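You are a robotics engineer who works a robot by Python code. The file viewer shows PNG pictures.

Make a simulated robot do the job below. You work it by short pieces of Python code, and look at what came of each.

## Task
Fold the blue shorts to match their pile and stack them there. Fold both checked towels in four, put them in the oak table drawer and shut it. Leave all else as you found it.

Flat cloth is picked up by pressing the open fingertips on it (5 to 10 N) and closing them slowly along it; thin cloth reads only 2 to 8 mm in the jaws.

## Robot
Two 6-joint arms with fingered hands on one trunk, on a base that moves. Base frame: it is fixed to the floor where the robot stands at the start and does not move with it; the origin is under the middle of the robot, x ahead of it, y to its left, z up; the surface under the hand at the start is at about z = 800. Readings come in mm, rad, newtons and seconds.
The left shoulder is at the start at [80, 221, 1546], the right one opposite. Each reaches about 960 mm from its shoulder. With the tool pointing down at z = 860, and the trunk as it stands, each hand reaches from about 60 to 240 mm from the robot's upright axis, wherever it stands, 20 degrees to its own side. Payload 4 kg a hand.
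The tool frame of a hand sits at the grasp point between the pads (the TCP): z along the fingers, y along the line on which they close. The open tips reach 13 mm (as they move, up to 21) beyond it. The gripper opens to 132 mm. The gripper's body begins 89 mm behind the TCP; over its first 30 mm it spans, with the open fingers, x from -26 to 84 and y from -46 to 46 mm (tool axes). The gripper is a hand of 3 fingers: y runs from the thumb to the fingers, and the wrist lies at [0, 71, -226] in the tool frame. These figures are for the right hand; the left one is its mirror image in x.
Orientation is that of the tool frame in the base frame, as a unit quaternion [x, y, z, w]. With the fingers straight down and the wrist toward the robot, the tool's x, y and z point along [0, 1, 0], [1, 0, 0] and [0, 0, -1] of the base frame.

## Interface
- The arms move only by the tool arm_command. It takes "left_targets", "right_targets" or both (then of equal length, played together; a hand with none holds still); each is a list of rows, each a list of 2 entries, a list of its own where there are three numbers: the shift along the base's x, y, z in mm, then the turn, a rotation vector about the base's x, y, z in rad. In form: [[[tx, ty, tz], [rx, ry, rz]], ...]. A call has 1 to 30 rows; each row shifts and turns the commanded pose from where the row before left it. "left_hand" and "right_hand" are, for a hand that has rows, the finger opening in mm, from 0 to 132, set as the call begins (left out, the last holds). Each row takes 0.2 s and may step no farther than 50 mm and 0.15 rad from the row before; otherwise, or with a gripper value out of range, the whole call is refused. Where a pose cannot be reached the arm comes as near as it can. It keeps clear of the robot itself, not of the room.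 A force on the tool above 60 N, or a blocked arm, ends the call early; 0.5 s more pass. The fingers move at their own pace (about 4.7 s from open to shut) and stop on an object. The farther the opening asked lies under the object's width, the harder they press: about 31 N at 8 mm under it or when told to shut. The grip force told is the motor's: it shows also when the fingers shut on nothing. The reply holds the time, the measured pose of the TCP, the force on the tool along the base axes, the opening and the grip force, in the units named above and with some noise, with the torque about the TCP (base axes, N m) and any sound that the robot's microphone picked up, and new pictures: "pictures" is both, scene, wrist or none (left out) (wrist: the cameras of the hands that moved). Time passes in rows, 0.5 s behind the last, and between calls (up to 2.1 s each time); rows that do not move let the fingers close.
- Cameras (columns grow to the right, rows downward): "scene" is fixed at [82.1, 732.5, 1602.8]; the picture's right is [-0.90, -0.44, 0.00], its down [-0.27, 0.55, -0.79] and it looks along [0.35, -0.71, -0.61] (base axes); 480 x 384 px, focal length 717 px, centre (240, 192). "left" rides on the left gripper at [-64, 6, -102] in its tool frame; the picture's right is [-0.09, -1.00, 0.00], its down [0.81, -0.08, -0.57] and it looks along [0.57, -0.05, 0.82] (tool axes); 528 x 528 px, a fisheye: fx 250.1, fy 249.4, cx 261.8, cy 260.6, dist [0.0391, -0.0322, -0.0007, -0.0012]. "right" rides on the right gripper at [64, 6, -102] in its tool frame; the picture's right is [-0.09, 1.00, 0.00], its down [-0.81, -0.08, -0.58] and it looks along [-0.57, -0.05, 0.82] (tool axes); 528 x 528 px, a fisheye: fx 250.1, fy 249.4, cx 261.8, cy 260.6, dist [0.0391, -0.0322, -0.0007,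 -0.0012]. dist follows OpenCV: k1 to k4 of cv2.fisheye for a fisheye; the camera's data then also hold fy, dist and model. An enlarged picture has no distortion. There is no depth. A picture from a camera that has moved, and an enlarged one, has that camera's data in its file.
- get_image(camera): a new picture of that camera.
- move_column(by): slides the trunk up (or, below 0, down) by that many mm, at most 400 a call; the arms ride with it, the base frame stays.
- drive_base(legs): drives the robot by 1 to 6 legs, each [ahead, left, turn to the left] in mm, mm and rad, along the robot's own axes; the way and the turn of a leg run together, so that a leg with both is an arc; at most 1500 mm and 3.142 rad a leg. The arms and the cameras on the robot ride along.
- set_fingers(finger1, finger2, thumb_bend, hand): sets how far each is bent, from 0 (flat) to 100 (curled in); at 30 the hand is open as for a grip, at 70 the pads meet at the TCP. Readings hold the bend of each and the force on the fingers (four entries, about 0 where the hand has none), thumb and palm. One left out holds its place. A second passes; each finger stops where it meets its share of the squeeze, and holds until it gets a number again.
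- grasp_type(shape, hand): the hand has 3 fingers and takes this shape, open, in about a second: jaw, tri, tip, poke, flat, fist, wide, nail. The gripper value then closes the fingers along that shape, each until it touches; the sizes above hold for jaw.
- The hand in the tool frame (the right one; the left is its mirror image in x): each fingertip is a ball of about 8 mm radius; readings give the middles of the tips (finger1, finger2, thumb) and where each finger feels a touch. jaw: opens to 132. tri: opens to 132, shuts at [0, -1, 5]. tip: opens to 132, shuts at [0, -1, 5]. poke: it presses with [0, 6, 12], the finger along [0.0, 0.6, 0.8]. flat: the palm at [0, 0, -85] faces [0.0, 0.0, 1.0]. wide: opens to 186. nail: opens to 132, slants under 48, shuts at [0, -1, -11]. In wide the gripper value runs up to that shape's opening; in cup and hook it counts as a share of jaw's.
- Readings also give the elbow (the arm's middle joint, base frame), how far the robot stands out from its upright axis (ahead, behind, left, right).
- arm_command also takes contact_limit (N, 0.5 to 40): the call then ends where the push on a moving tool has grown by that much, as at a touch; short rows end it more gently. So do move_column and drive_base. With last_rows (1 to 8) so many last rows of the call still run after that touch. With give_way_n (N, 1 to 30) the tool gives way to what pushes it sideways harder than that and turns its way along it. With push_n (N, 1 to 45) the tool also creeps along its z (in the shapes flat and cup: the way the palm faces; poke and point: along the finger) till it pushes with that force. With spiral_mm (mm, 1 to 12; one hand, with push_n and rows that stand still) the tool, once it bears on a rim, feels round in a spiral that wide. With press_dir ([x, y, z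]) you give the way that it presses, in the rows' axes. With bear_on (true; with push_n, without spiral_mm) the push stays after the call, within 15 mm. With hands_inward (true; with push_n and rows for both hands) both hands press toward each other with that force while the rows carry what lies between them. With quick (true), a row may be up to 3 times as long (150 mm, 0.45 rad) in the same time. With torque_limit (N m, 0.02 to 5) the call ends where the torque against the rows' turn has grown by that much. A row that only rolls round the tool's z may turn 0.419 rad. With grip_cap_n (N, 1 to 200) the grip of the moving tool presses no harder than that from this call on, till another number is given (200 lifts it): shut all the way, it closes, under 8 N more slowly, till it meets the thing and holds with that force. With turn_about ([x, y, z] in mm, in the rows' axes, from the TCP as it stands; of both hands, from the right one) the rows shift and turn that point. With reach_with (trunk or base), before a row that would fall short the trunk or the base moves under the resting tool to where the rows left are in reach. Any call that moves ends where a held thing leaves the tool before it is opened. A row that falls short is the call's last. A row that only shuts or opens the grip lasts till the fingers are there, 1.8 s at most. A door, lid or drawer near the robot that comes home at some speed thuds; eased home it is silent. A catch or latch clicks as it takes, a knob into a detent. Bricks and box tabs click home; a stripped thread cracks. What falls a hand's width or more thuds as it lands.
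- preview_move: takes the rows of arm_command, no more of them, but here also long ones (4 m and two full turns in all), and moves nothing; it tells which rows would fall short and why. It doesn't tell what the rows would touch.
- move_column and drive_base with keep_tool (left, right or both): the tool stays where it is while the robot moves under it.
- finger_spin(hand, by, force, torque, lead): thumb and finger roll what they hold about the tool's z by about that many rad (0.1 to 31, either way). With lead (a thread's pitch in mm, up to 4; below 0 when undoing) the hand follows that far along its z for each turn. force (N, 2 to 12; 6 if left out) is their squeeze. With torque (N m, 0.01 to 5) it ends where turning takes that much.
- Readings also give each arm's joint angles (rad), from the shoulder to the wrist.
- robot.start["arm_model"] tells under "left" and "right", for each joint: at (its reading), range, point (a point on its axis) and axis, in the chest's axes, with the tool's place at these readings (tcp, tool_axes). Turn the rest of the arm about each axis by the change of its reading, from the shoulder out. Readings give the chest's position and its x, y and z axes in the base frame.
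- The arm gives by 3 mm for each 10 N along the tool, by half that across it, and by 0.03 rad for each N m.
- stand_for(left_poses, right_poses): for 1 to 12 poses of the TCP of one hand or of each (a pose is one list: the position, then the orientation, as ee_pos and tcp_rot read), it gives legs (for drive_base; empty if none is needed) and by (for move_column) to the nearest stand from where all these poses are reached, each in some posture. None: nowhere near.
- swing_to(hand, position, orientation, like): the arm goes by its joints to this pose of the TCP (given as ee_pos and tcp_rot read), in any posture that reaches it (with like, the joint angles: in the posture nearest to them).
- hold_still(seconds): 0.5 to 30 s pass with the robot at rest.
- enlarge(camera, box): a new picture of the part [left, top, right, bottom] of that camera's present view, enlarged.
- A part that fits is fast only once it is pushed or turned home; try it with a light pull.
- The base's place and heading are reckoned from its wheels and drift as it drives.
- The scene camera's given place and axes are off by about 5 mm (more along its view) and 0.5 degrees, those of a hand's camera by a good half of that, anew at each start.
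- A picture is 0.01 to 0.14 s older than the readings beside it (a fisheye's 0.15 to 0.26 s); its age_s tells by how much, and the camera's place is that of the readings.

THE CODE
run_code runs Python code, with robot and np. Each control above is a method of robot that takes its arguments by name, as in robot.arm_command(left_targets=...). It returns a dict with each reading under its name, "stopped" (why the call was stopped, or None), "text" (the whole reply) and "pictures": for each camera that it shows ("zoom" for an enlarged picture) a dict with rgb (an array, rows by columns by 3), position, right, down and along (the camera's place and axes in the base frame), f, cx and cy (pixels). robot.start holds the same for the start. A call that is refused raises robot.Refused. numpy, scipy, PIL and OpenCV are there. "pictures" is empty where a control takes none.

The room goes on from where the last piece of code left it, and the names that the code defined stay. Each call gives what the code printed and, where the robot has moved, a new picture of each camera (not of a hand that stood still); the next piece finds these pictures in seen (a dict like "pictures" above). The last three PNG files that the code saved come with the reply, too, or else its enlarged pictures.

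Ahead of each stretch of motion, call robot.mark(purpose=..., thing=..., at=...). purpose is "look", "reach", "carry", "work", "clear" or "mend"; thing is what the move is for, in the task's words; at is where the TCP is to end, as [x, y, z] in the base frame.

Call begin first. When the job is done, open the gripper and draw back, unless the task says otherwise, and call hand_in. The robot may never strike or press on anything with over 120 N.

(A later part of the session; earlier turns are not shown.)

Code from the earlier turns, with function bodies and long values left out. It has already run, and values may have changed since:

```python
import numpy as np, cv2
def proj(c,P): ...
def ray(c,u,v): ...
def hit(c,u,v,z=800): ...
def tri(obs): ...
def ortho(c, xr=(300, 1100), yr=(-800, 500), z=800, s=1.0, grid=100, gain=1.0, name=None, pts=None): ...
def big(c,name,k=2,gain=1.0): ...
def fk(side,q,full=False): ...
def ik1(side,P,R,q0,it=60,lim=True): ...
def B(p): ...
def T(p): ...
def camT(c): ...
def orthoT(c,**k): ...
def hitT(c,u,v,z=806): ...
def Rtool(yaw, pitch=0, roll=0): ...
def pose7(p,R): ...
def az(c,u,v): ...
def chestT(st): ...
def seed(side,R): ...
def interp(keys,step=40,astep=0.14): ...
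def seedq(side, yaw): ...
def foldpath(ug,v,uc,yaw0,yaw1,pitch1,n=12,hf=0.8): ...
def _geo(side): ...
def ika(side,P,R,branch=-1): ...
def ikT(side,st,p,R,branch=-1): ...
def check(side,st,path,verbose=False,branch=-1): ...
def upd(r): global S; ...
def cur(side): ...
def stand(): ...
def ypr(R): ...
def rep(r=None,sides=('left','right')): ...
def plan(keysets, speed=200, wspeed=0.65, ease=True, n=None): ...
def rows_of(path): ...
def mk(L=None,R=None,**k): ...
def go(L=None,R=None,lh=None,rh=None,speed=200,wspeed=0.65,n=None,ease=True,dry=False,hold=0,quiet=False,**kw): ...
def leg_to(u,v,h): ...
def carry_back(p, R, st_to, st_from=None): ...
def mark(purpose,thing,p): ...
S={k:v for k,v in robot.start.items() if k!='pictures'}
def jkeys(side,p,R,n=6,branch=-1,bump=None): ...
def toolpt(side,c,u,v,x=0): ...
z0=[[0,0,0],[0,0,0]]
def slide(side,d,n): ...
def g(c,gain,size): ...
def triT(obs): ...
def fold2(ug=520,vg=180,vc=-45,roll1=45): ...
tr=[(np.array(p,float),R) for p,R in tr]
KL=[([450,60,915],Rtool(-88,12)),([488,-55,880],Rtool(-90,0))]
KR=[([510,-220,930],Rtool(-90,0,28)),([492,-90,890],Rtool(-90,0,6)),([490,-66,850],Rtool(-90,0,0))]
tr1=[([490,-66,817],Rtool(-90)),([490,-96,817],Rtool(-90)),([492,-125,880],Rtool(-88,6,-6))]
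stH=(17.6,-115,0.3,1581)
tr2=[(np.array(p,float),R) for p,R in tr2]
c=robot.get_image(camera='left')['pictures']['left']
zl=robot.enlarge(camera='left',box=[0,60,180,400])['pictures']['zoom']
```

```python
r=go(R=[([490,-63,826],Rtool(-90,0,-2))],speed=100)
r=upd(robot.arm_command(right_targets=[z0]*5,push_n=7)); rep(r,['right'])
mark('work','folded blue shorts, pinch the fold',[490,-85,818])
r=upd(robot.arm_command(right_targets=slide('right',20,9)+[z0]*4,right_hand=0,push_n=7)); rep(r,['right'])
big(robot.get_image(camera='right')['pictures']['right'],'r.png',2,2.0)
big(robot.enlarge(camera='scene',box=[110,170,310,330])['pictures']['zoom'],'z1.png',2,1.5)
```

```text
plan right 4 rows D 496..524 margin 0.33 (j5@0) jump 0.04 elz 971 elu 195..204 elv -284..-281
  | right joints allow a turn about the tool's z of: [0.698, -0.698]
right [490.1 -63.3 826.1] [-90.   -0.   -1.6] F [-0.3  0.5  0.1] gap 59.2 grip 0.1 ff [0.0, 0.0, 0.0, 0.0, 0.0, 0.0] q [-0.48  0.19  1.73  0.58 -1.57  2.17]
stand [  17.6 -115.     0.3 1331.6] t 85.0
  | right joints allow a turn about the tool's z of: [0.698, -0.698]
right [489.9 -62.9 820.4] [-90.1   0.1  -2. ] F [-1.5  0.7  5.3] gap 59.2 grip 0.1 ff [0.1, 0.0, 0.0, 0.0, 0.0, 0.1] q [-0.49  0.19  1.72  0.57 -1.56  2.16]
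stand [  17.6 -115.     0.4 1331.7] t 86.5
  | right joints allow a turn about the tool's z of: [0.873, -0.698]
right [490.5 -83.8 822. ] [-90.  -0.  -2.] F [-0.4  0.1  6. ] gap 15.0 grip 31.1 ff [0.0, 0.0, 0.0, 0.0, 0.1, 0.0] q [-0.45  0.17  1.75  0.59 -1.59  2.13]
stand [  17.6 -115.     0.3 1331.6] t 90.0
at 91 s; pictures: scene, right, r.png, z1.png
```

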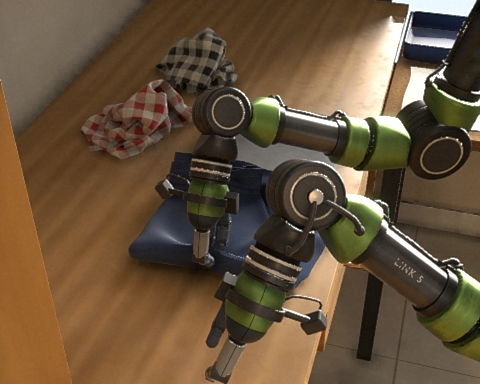

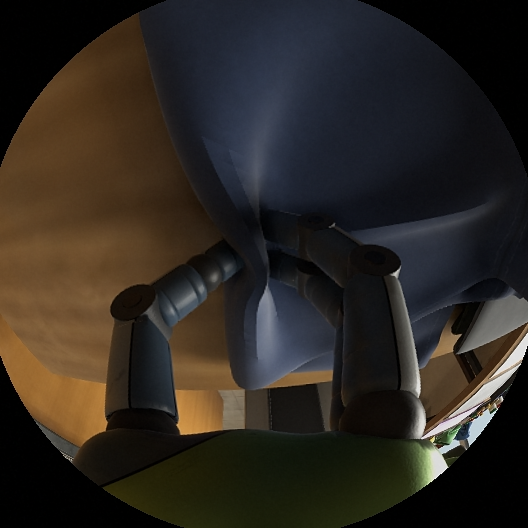

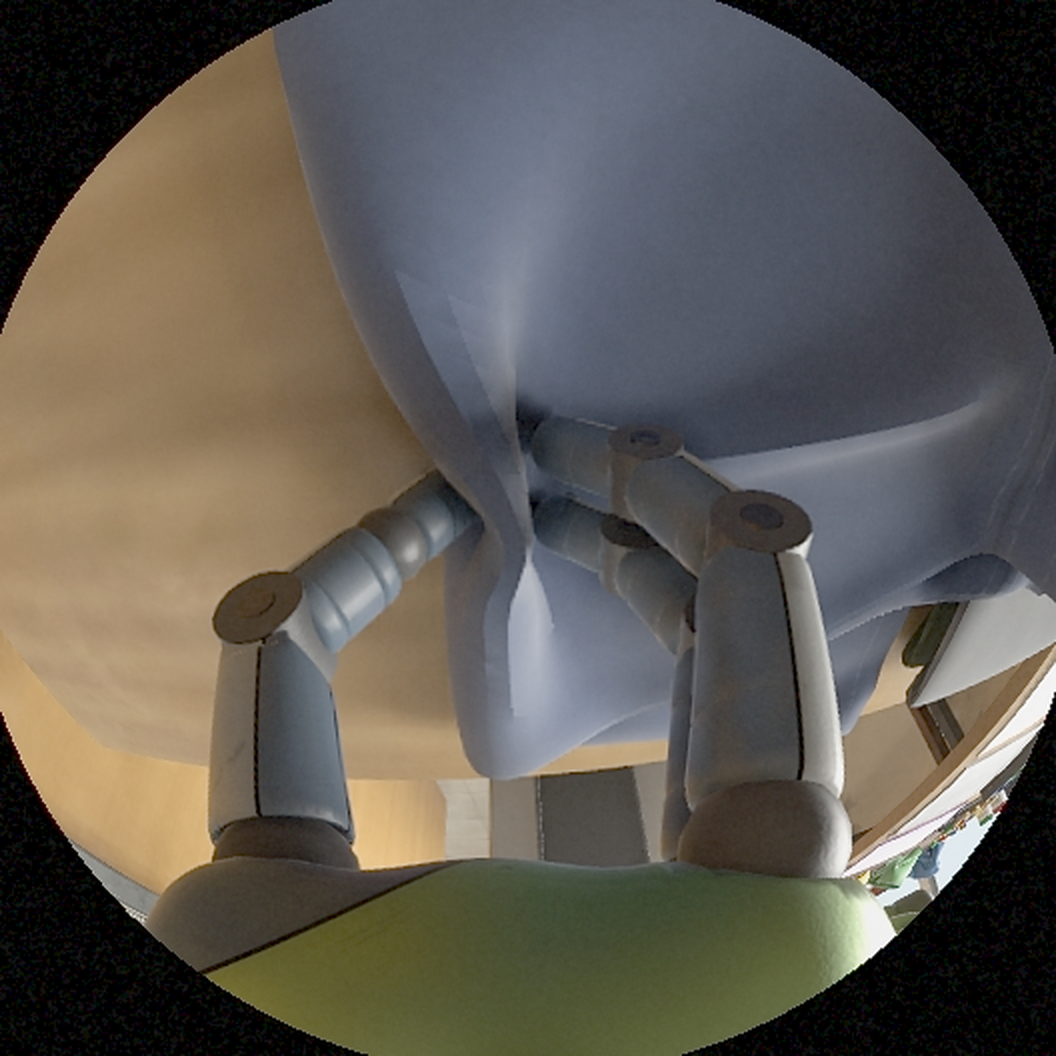

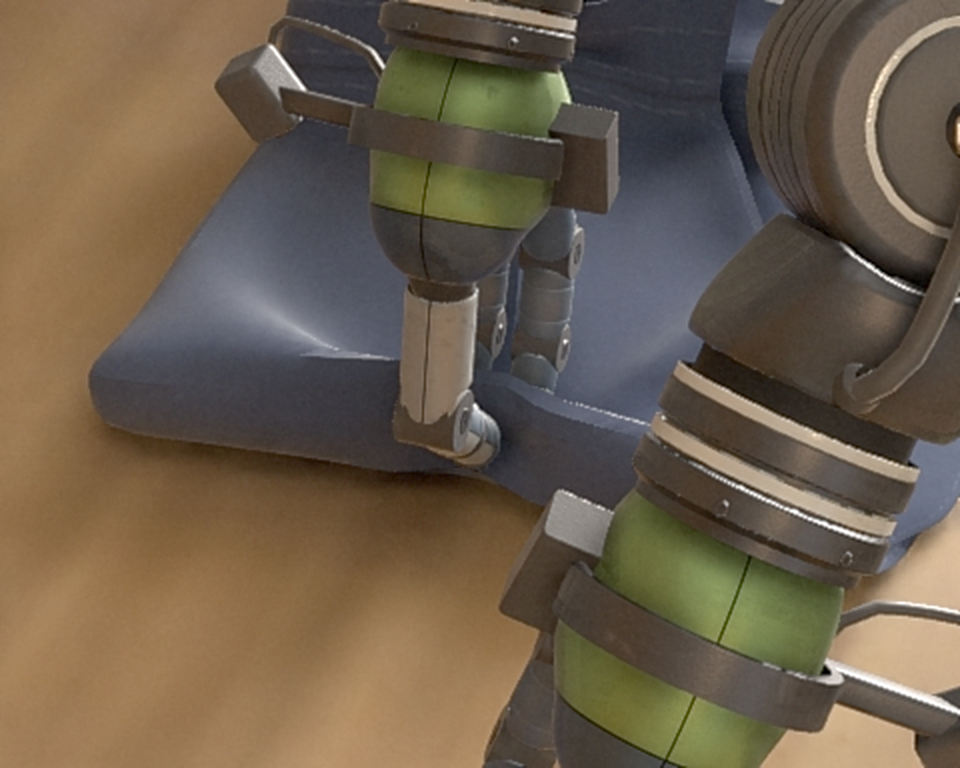

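```python
mark('carry','folded blue shorts, onto their pile',[377,-403,862])
r=go(R=[([491,-92,850],Rtool(-90,2,-3)),([492,-115,885],Rtool(-88,6,-8))],speed=110)
print(S['trunk travel left (down, up)'],S['right_finger_gap'])
r=upd(robot.move_column(by=248)); rep(r)
big(robot.get_image(camera='scene')['pictures']['scene'],'s.png',2,1.4)
big(robot.get_image(camera='left')['pictures']['left'],'l.png',2,1.6);big(robot.get_image(camera='right')['pictures']['right'],'r.png',2,2.0)
```

```text
plan right 5 rows D 467..519 margin 0.23 (j5@5) jump 0.05 elz 968 elu 189..191 elv -292..-290
  | right joints allow a turn about the tool's z of: [0.873, -0.349]
right [ 491.4 -114.8  882.5] [-88.    6.2  -7.7] F [-0.1 -0.3 -1. ] gap 12.9 grip 30.4 ff [0.1, 0.0, 0.0, 0.1, 0.0, 0.0] q [-0.45  0.17  1.95  0.48 -1.76  2.13]
stand [  17.6 -115.     0.3 1331.6] t 93.1
[-584.0, 256.0] 12.9
left [ 390.3  181.2 1166.7] [-85.3  21.8   0.2] F [ 0.   0.3 -0.3] gap 27.5 grip 0.0 ff [0.0, 0.0, 0.0, 0.0, 0.0, 0.1] q [ 0.02 -0.33  2.52 -0.71 -1.79 -1.67]
right [ 491.7 -114.5 1129.4] [-88.    6.2  -7.7] F [-0.1 -0.8 -2.6] gap 12.9 grip 30.5 ff [0.0, 0.1, 0.0, 0.0, 0.0, 0.0] q [-0.45  0.17  1.95  0.48 -1.76  2.13]
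stand [  17.6 -115.     0.3 1579.7] t 96.8
at 99 s; pictures: scene, right, left, s.png, l.png, r.png
```

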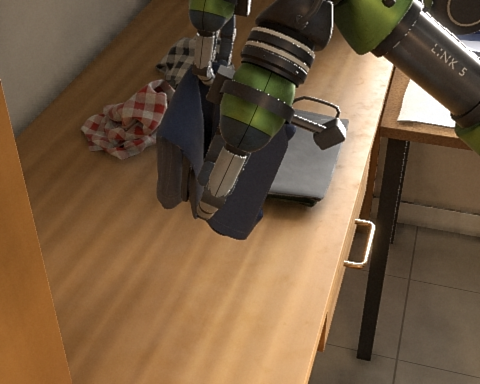

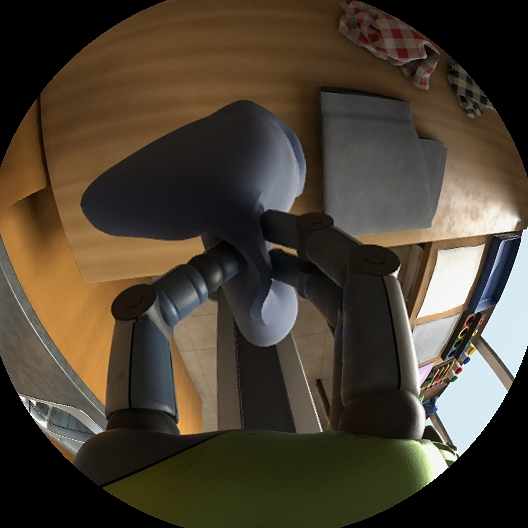

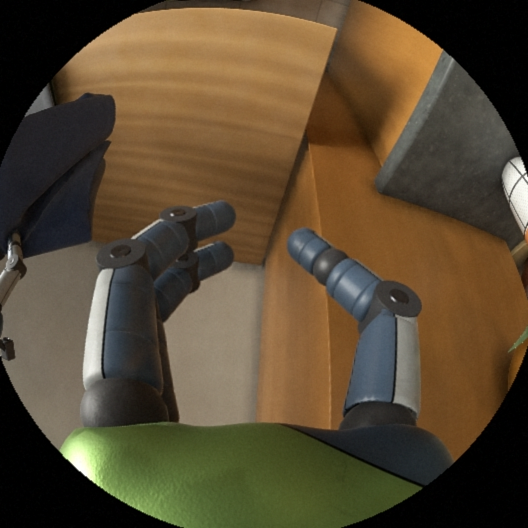

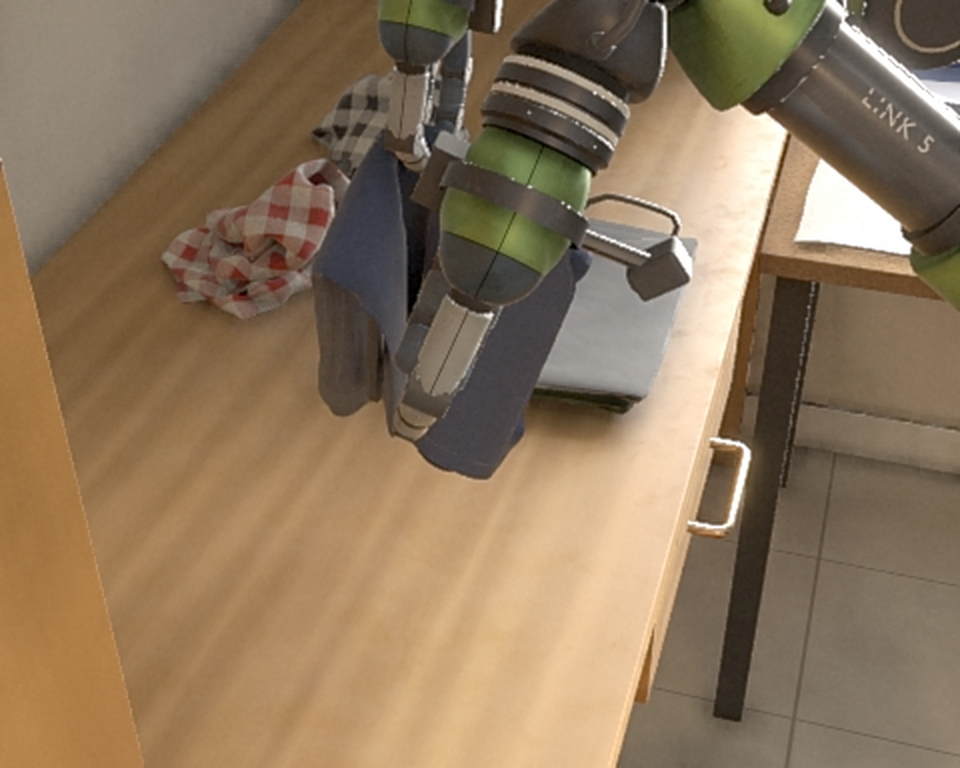

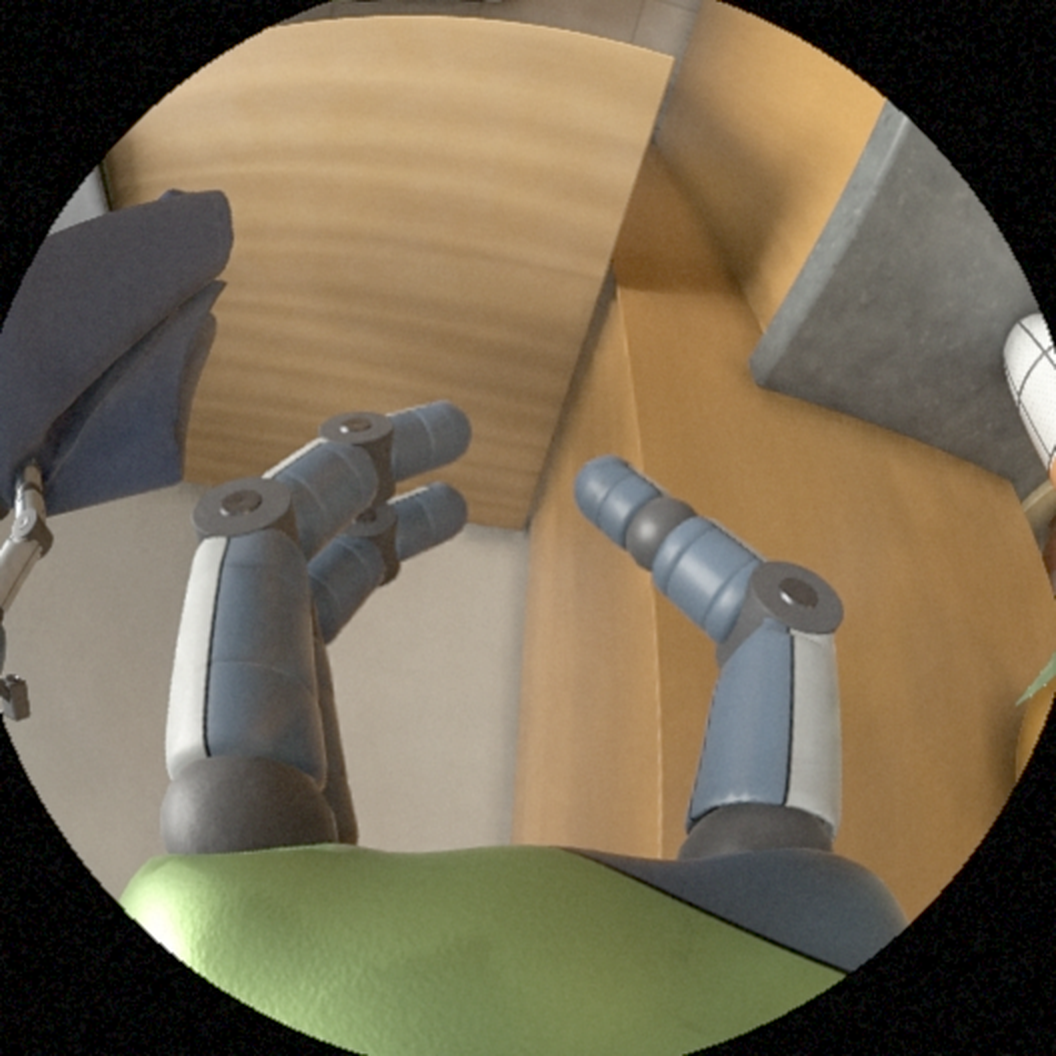

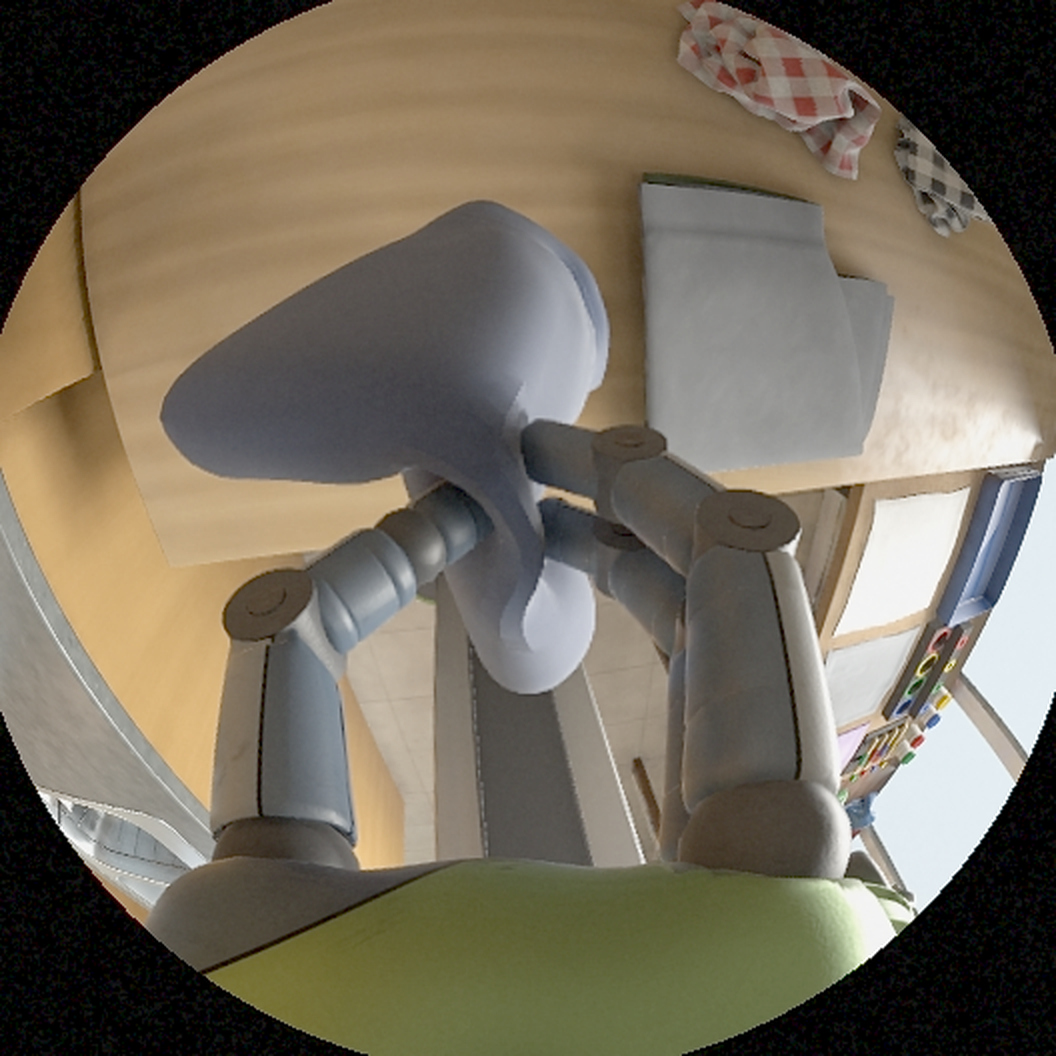

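```python
K=[([555,-260,1145],Rtool(-52,36,-14)),([625,-400,1135],Rtool(0,47,0))]
P=go(R=K,dry=True,speed=160)
r=go(R=K,speed=160)
big(robot.enlarge(camera='scene',box=[100,0,400,240])['pictures']['zoom'],'z1.png',2,1.5)
big(robot.enlarge(camera='left',box=[0,120,140,400])['pictures']['zoom'],'l.png',2,1.7);big(robot.get_image(camera='right')['pictures']['right'],'r.png',2,2.0)
```

```text
plan right 14 rows D 428..479 margin 0.01 (j5@10) jump 0.19 elz 1207 elu 157..191 elv -351..-292
every row is in reach
right fingertips at the last pose, as now bent (base frame): [[689.0, -279.0, 1140.0], [693.0, -303.0, 1140.0], [676.0, -293.0, 1128.0]]
plan right 14 rows D 428..479 margin 0.01 (j5@10) jump 0.19 elz 1207 elu 157..191 elv -351..-292
  | right joints allow a turn about the tool's z of: [3.142, -2.618]
right [ 625.2 -400.6 1136.1] [-0.1 47.1 -0.3] F [-1.  -0.1 -1.4] gap 12.9 grip 31.6 ff [0.0, 0.1, 0.1, 0.0, 0.0, 0.0] q [ 0.16  0.15  1.91  0.02 -1.94 -0.14]
stand [  17.6 -115.     0.3 1579.6] t 103.3
at 105 s; pictures: scene, right, z1.png, l.png, r.png
```

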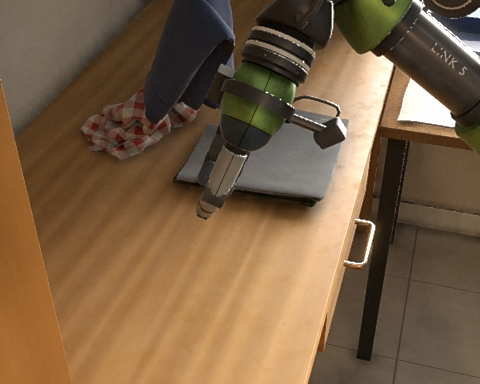

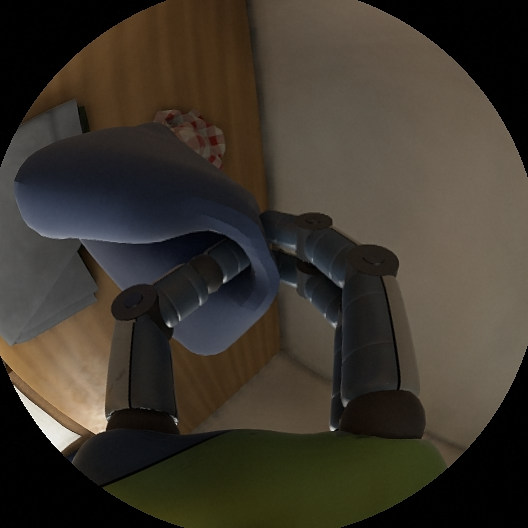

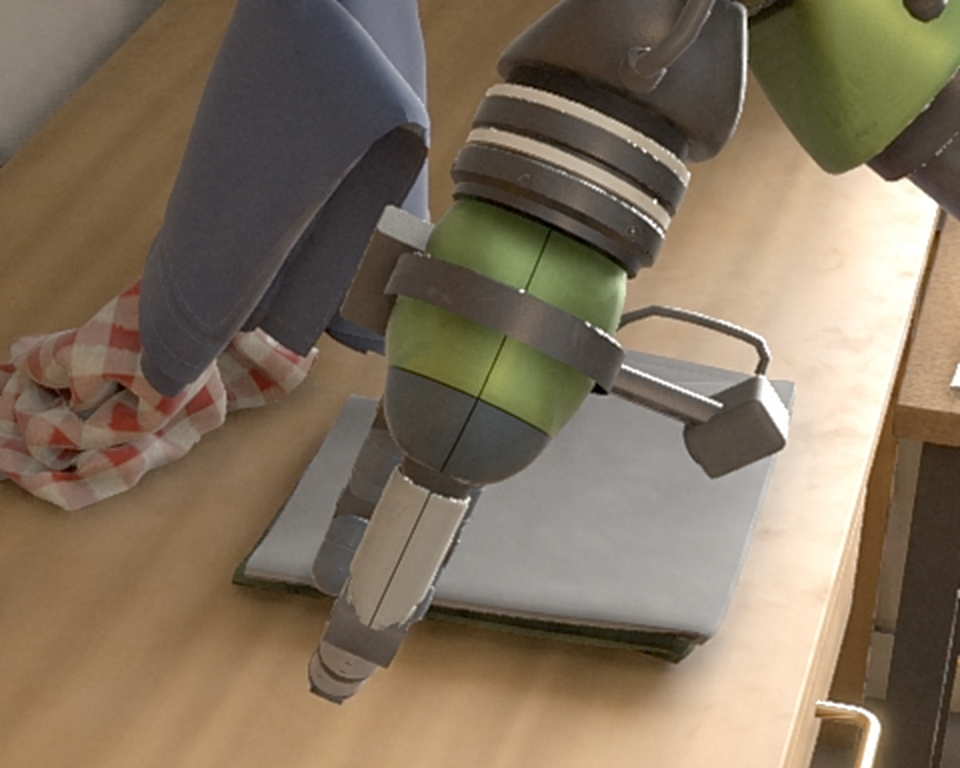

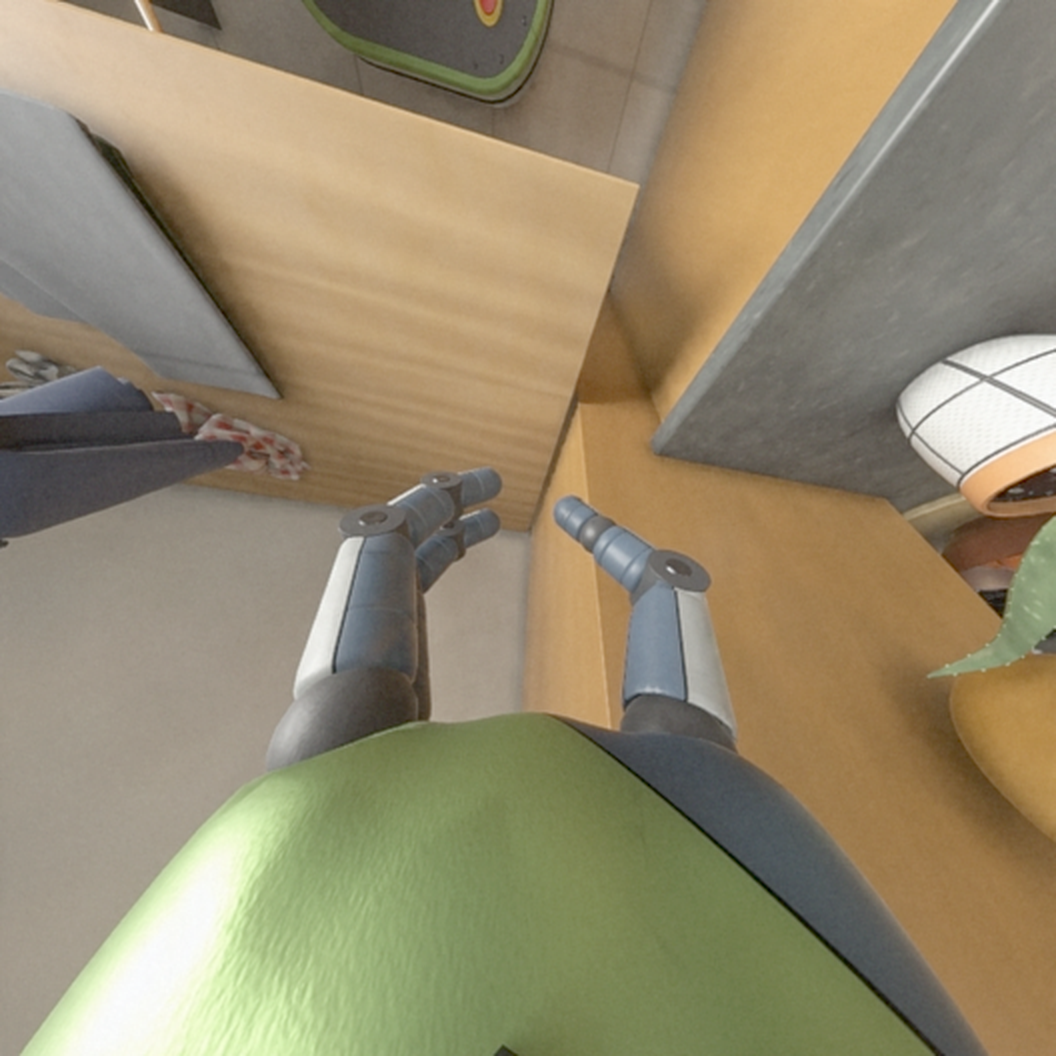

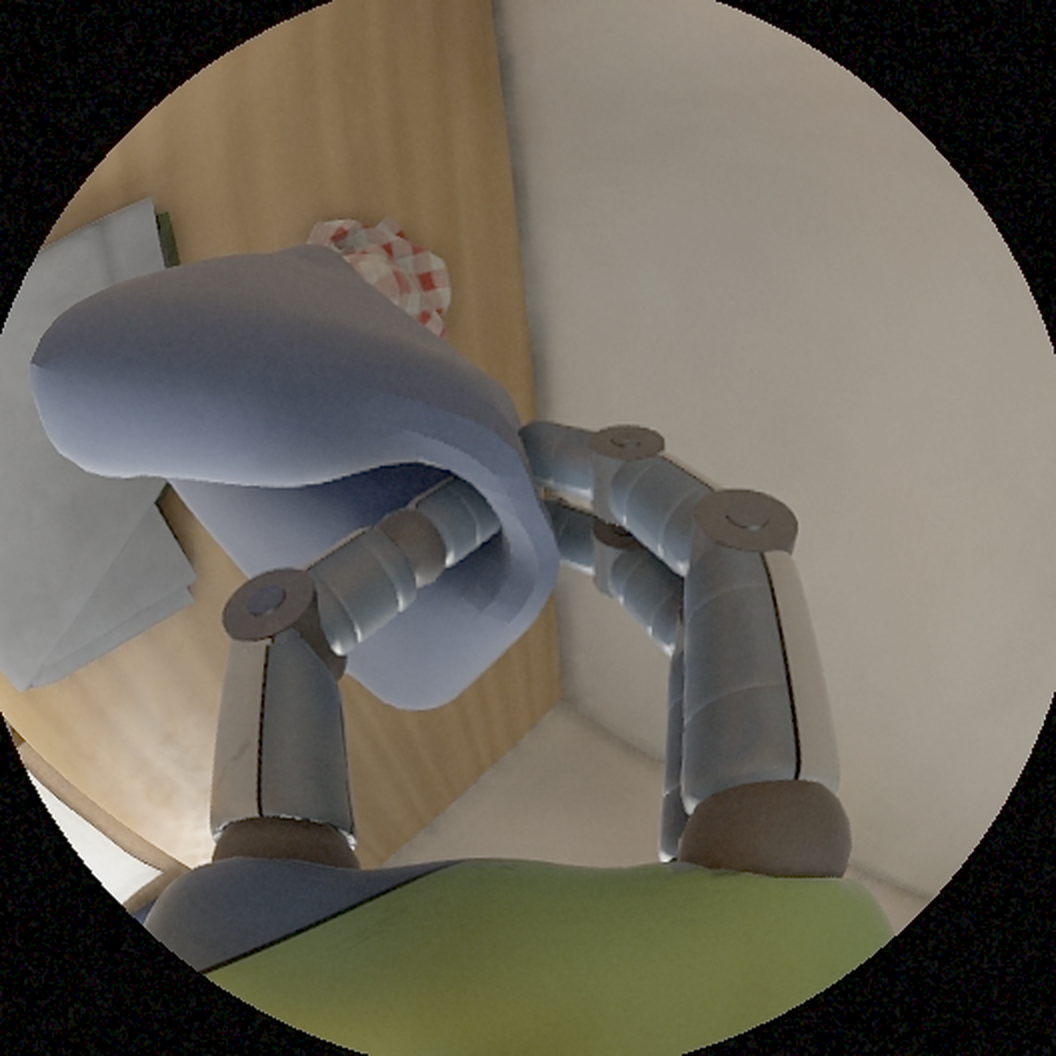

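```python
zs=robot.enlarge(camera='scene',box=[100,0,400,240])['pictures']['zoom']; zl=robot.enlarge(camera='left',box=[0,120,140,400])['pictures']['zoom']; cr=robot.get_image(camera='right')['pictures']['right']
print('waist corner',triT([(zs,170/2,395/2),(zl,242/2,450/2)]))
print('wing',triT([(zs,425/2,135/2),(cr,34/2,366/2)]))
print('inner hem',triT([(zs,305/2,355/2),(zl,175/2,415/2)]))
print('outer hem',triT([(zs,365/2,350/2),(zl,100/2,368/2)]))
orthoT(robot.start['pictures']['right'],xr=(280,700),yr=(-620,-200),z=831,s=2,name='o1.png',gain=1.7,grid=50)
orthoT(robot.start['pictures']['scene'],xr=(280,700),yr=(-620,-200),z=831,s=2,name='o2.png',gain=1.2,grid=50)
```

```text
waist corner (array([ 673.6, -308.5,  909.3]), array([1.7, 1.7]))
wing (array([ 533.5, -338.4, 1073.3]), array([2.9, 2.9]))
inner hem (array([ 606.8, -349.4,  920.8]), array([0.9, 0.9]))
outer hem (array([ 650.6, -596.7,  785.1]), array([9.7, 9.7]))
at 107 s; pictures: o1.png, o2.png
```

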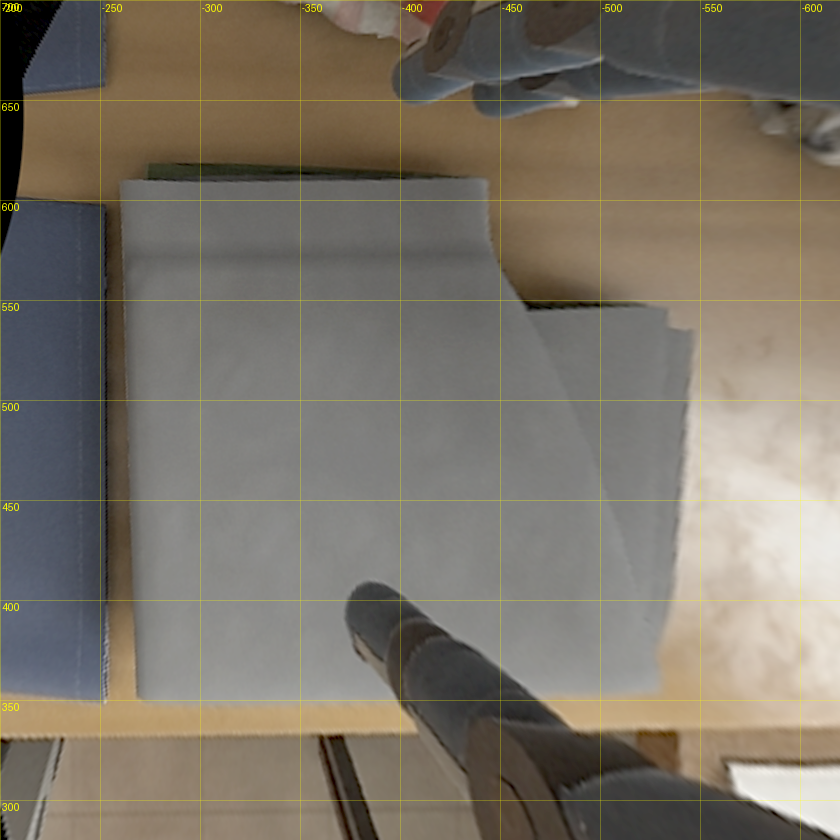

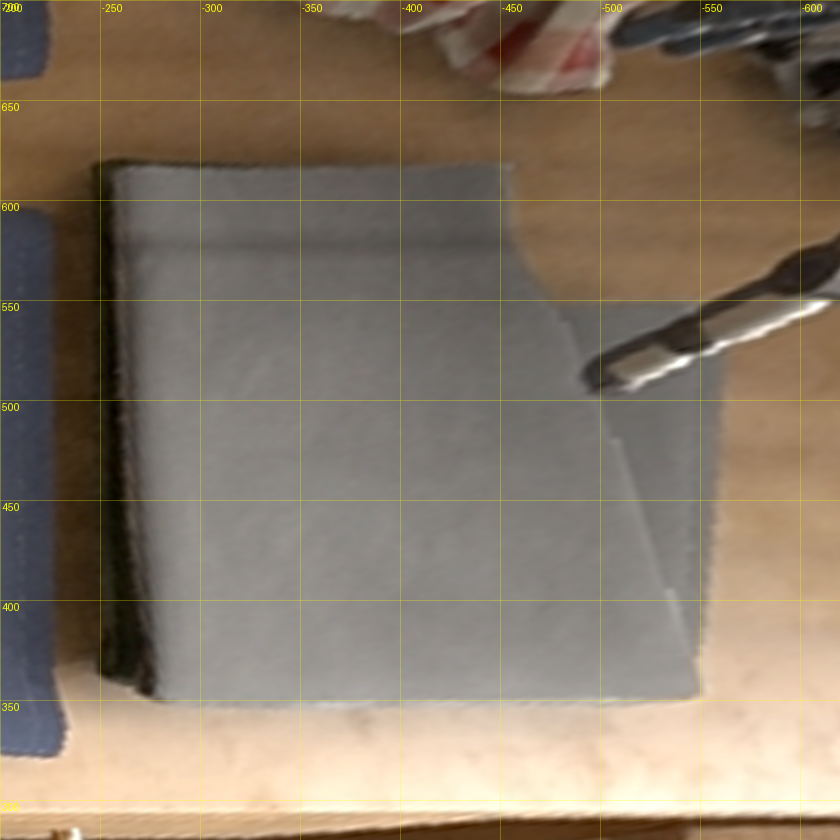

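```python
lib9=r'''
CAM=T(robot.start['pictures']['scene']['position'])
def caps(side,st,p,R):
    q,D,el,wr,e=ikT(side,st,p,R); c,Rc=chestT(st); sh=c+Rc@_geo(side)['S']; p=np.array(p,float)
    hb=p+R@np.array([0,0,-140.]); cm=p+R@np.array([64 if side=='right' else -64,6,-102.])
    return [(sh,el,55),(el,wr,48),(wr,hb,52),(hb,p+R@np.array([0,0,-30.]),45),(hb,cm,18)]
def segd(a,b,c,d):
    t=np.linspace(0,1,9)[:,None]; P=a+(b-a)*t; e=d-c; s=np.clip(((P-c)@e)/(e@e),0,1)[:,None]
    return np.linalg.norm(P-(c+s*e),axis=1).min()
def occl(cs,pts):
    return np.mean([any(segd(a,b,CAM,np.array(q,float))<r for a,b,r in cs) for q in pts])
def clear2(c1,c2): return min(segd(a,b,c,d)-r-s for a,b,r in c1 for c,d,s in c2)
'''
open('lib9.py','w').write(lib9); exec(lib9)
pts=[(u,v,835) for u in (350,440,530,620) for v in (-260,-360,-460,-550)]
print('now',occl(caps('left',stand(),*cur('left')),pts))
res=[]
for p in [(450,150,880),(560,0,900),(600,-60,950),(650,100,1000),(700,0,1100),(450,150,1350),(550,150,1300),(400,100,900),(330,150,860),(600,150,1400)]:
    for Rm,nm in [(Rtool(-90,22),'a'),(Rtool(-120,10,-25),'b'),(Rtool(-90,60),'c')]:
        print(p,nm,occl(caps('left',stand(),p,Rm),pts),check('left',stand(),[(np.array(p,float),Rm)])[:34])
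```

```text
now 0.5625
(450, 150, 880) a 0.3125 D 560..560 margin 0.83 (j5@0) jump
(450, 150, 880) b 0.0625 D 560..560 margin 0.84 (j6@0) jump
(450, 150, 880) c 0.0 D 608..608 margin 0.78 (j2@0) jump
(560, 0, 900) a 0.625 D 629..629 margin 0.57 (j5@0) jump
(560, 0, 900) b 0.75 D 605..605 margin 0.99 (j5@0) jump
(560, 0, 900) c 0.375 D 651..651 margin 0.81 (j5@0) jump
(600, -60, 950) a 0.1875 D 639..639 margin 0.45 (j5@0) jump
(600, -60, 950) b 0.5 D 607..607 margin 0.84 (j5@0) jump
(600, -60, 950) c 0.625 D 646..646 margin 0.70 (j5@0) jump
(650, 100, 1000) a 0.5 D 603..603 margin 0.58 (j5@0) jump
(650, 100, 1000) b 0.75 D 600..600 margin 0.83 (j5@0) jump
(650, 100, 1000) c 0.75 D 593..593 margin 1.04 (j5@0) jump
(700, 0, 1100) a 0.0 D 611..611 margin 0.33 (j5@0) jump
(700, 0, 1100) b 0.125 D 594..594 margin 0.58 (j5@0) jump
(700, 0, 1100) c 0.1875 D 577..577 margin 0.76 (j5@0) jump
(450, 150, 1350) a 0.125 D 271..271 margin -0.25 (j5@0) jum
(450, 150, 1350) b 0.3125 D 291..291 margin -0.39 (j5@0) jum
(450, 150, 1350) c 0.0 D 199..199 margin -0.24 (j3@0) jum
(550, 150, 1300) a 0.125 D 377..377 margin -0.06 (j5@0) jum
(550, 150, 1300) b 0.3125 D 393..393 margin -0.08 (j5@0) jum
(550, 150, 1300) c 0.0 D 309..309 margin 0.09 (j3@0) jump
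(400, 100, 900) a 0.375 D 525..525 margin 0.64 (j5@0) jump
(400, 100, 900) b 0.1875 D 513..513 margin 0.79 (j2@0) jump
(400, 100, 900) c 0.0 D 582..582 margin 0.68 (j2@0) jump
(330, 150, 860) a 0.0 D 532..532 margin 0.64 (j2@0) jump
(330, 150, 860) b 0.0 D 529..529 margin 0.60 (j6@0) jump
(330, 150, 860) c 0.0 D 608..608 margin 0.59 (j2@0) jump
(600, 150, 1400) a 0.0 D 421..421 margin -0.17 (j5@0) jum
(600, 150, 1400) b 0.125 D 439..439 margin -0.23 (j5@0) jum
(600, 150, 1400) c 0.0625 D 317..317 margin 0.12 (j3@0) jump
at 107 s; pictures: none, as the robot has not moved
```

```python
KR=[([580,-400,1078],Rtool(0,42)),([535,-399,1030],Rtool(0,35)),([457,-399,950],Rtool(0,24))]
KL=[([500,130,1150],Rtool(-88,22)),([610,65,1125],Rtool(-90,22)),([700,0,1100],Rtool(-92,20))]
P=go(L=KL,R=KR,dry=True,speed=170)
r=go(L=KL,R=KR,speed=170)
big(robot.enlarge(camera='scene',box=[140,40,400,248])['pictures']['zoom'],'z1.png',2,1.5)
big(robot.get_image(camera='left')['pictures']['left'],'l.png',2,1.6);big(robot.get_image(camera='right')['pictures']['right'],'r.png',2,2.0)
```

```text
plan left 12 rows D 295..615 margin 0.05 (j3@0) jump 0.15 elz 1202 elu 11..296 elv 37..107
plan right 12 rows D 478..519 margin 0.07 (j5@0) jump 0.03 elz 1202 elu 92..191 elv -351..-335
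every row is in reach
left fingertips at the last pose, as now bent (base frame): [[683.0, 93.0, 1091.0], [706.0, 96.0, 1099.0], [688.0, 137.0, 1096.0]]
right fingertips at the last pose, as now bent (base frame): [[523.0, -305.0, 951.0], [528.0, -329.0, 950.0], [507.0, -320.0, 945.0]]
plan left 12 rows D 295..615 margin 0.05 (j3@0) jump 0.15 elz 1202 elu 11..296 elv 37..107
plan right 12 rows D 478..519 margin 0.07 (j5@0) jump 0.03 elz 1202 elu 92..191 elv -351..-335
  | left joints allow a turn about the tool's z of: [1.571, -0.698]
  | right joints allow a turn about the tool's z of: [3.142, -2.618]
left [ 700.2   -0.8 1099.4] [-91.6  20.1  -0.1] F [-0.3 -0.4 -1. ] gap 27.5 grip 0.1 ff [0.0, 0.1, 0.1, 0.0, 0.0, 0.0] q [-0.33  0.49  1.33 -0.78 -1.68 -1.29]
right [ 456.5 -400.   949.9] [-0.2 24.   0.2] F [ 0.3 -0.5 -0.4] gap 12.9 grip 31.3 ff [0.0, 0.0, 0.0, 0.0, 0.0, 0.0] q [ 0.19 -0.12  1.76 -0.05 -1.91 -0.2 ]
stand [  17.6 -115.     0.3 1579.6] t 110.5
at 111 s; pictures: scene, right, left, z1.png, l.png, r.png
```

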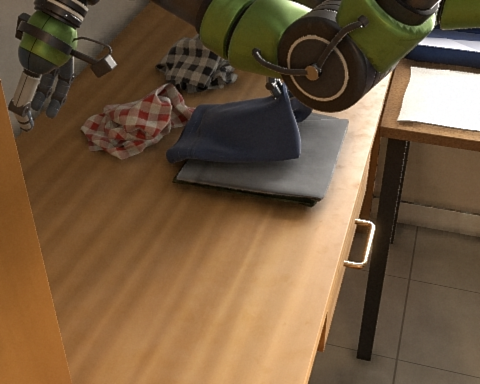

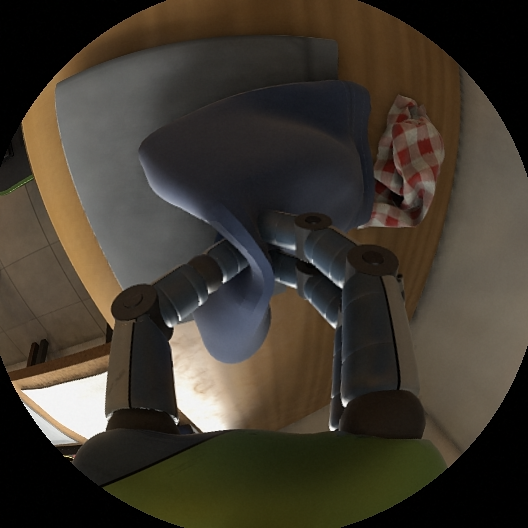

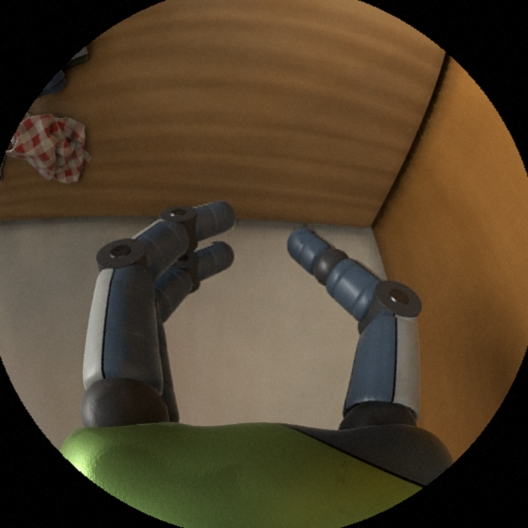

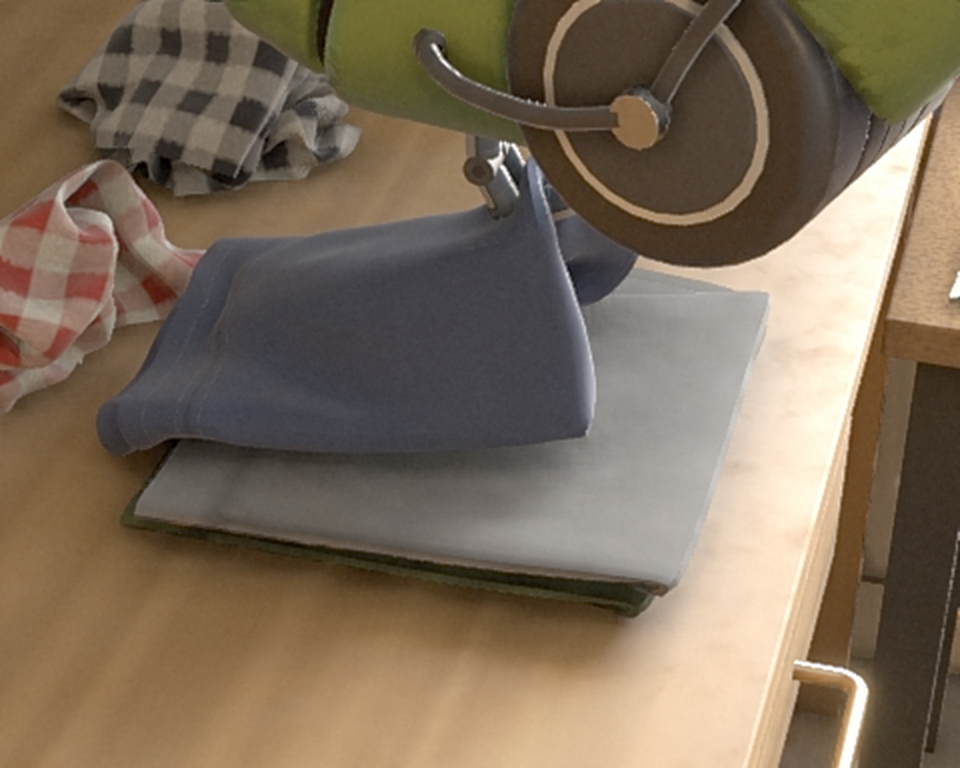

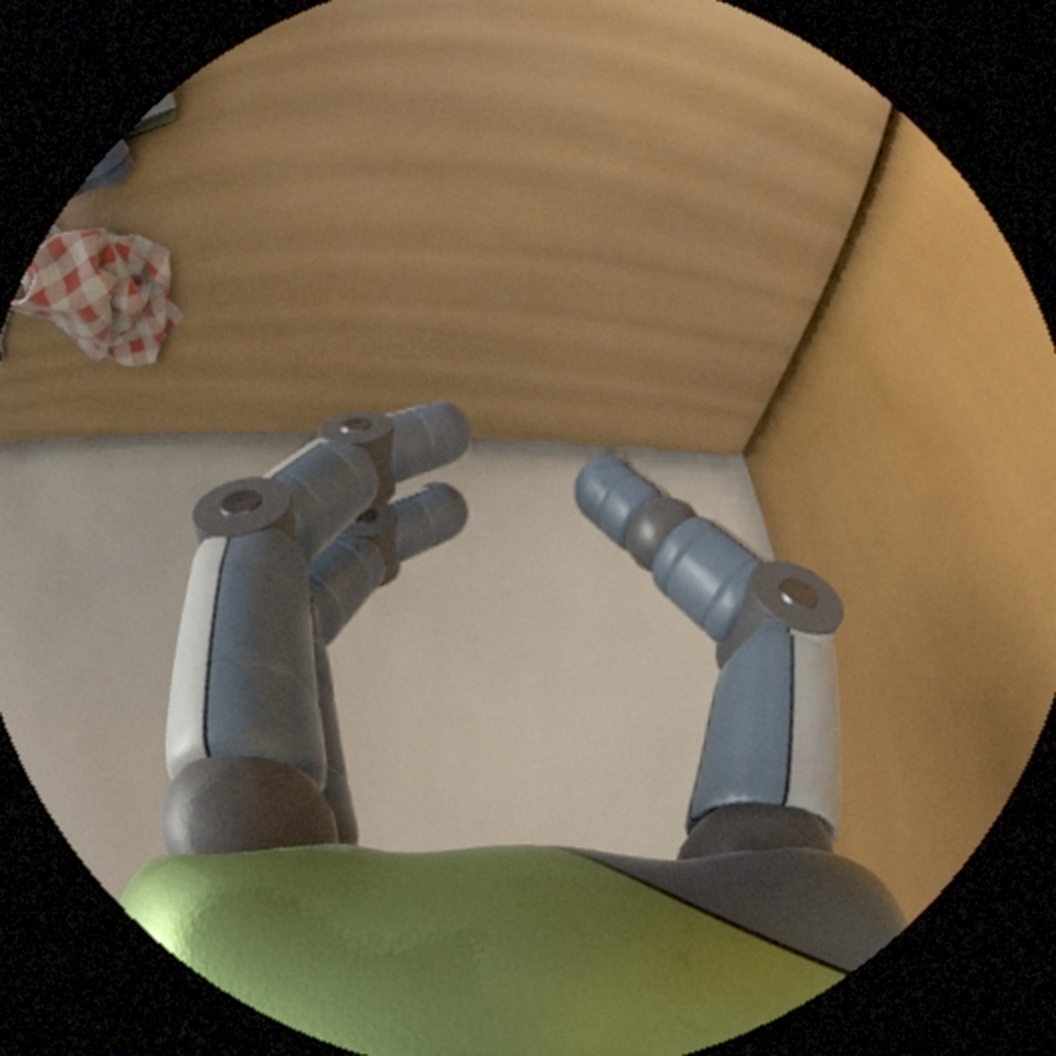

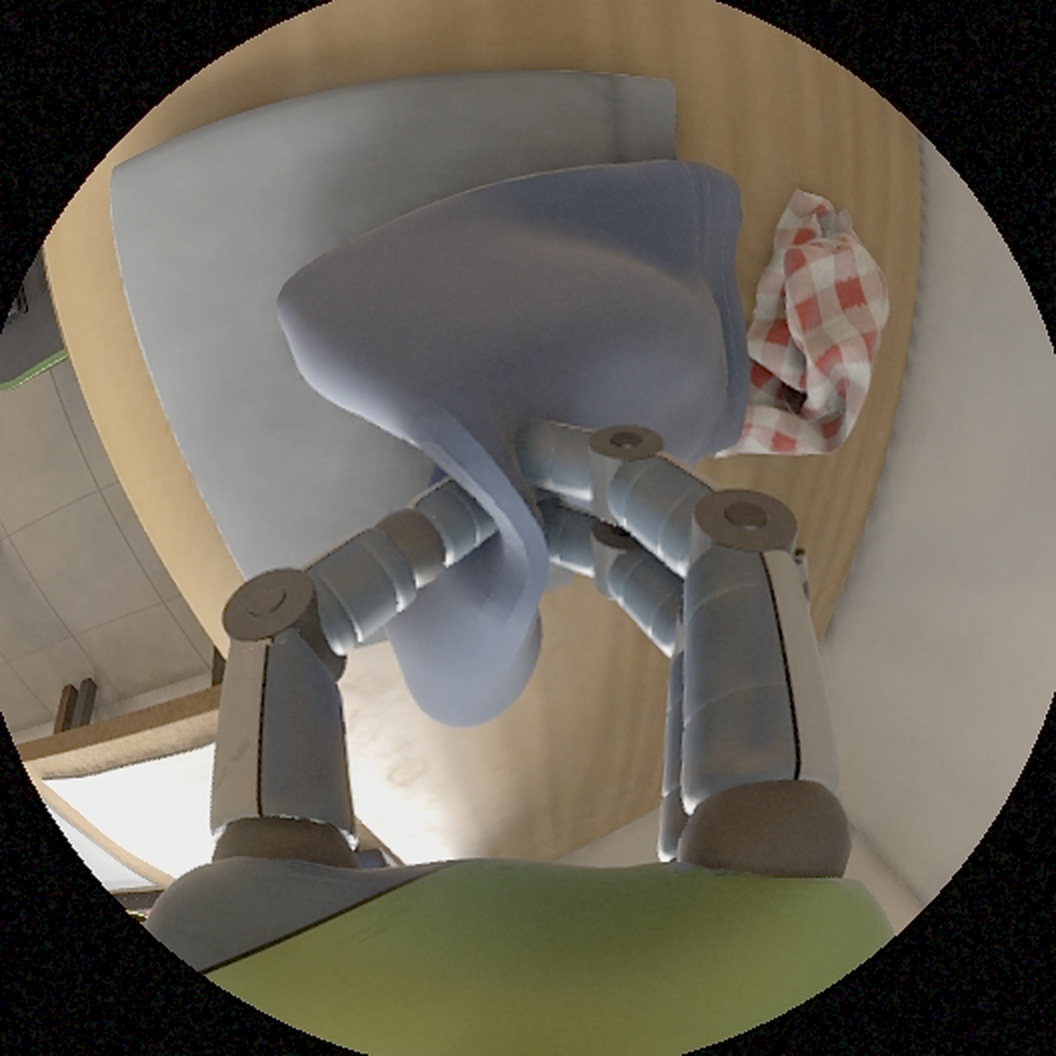

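```python
zs=robot.enlarge(camera='scene',box=[140,40,400,248])['pictures']['zoom']; cr=robot.get_image(camera='right')['pictures']['right']
print('waist L',triT([(zs,100/2,420/2),(cr,738/2,185/2)]))
print('waist R',triT([(zs,218/2,240/2),(cr,742/2,440/2)]))
print('wing L',triT([(zs,590/2,435/2),(cr,277/2,300/2)]))
print('wing R',triT([(zs,610/2,290/2),(cr,462/2,725/2)]))
print('pile near-left',triT([(zs,672/2,582/2),(cr,112/2,170/2)]),'pile far-left',triT([(zs,138/2,510/2),(cr,675/2,82/2)]))
big(robot.enlarge(camera='left',box=[0,0,150,200])['pictures']['zoom'],'l.png',2,1.7)
orthoT(cr,xr=(280,750),yr=(-620,-200),z=835,s=2,name='o1.png',gain=1.9,grid=50)
```

```text
waist L (array([ 653.8, -320.8,  832. ]), array([4.6, 4.6]))
waist R (array([ 644.2, -474.5,  853.2]), array([3.7, 3.7]))
wing L (array([ 408.2, -350.1,  857. ]), array([0.5, 0.5]))
wing R (array([ 438.6, -601.1,  825.4]), array([35.3, 35.3]))
pile near-left (array([ 350.1, -274.3,  834.5]), array([0.7, 0.7])) pile far-left (array([ 612.5, -262.6,  827.3]), array([2.1, 2.1]))
at 111 s; pictures: l.png, o1.png
```

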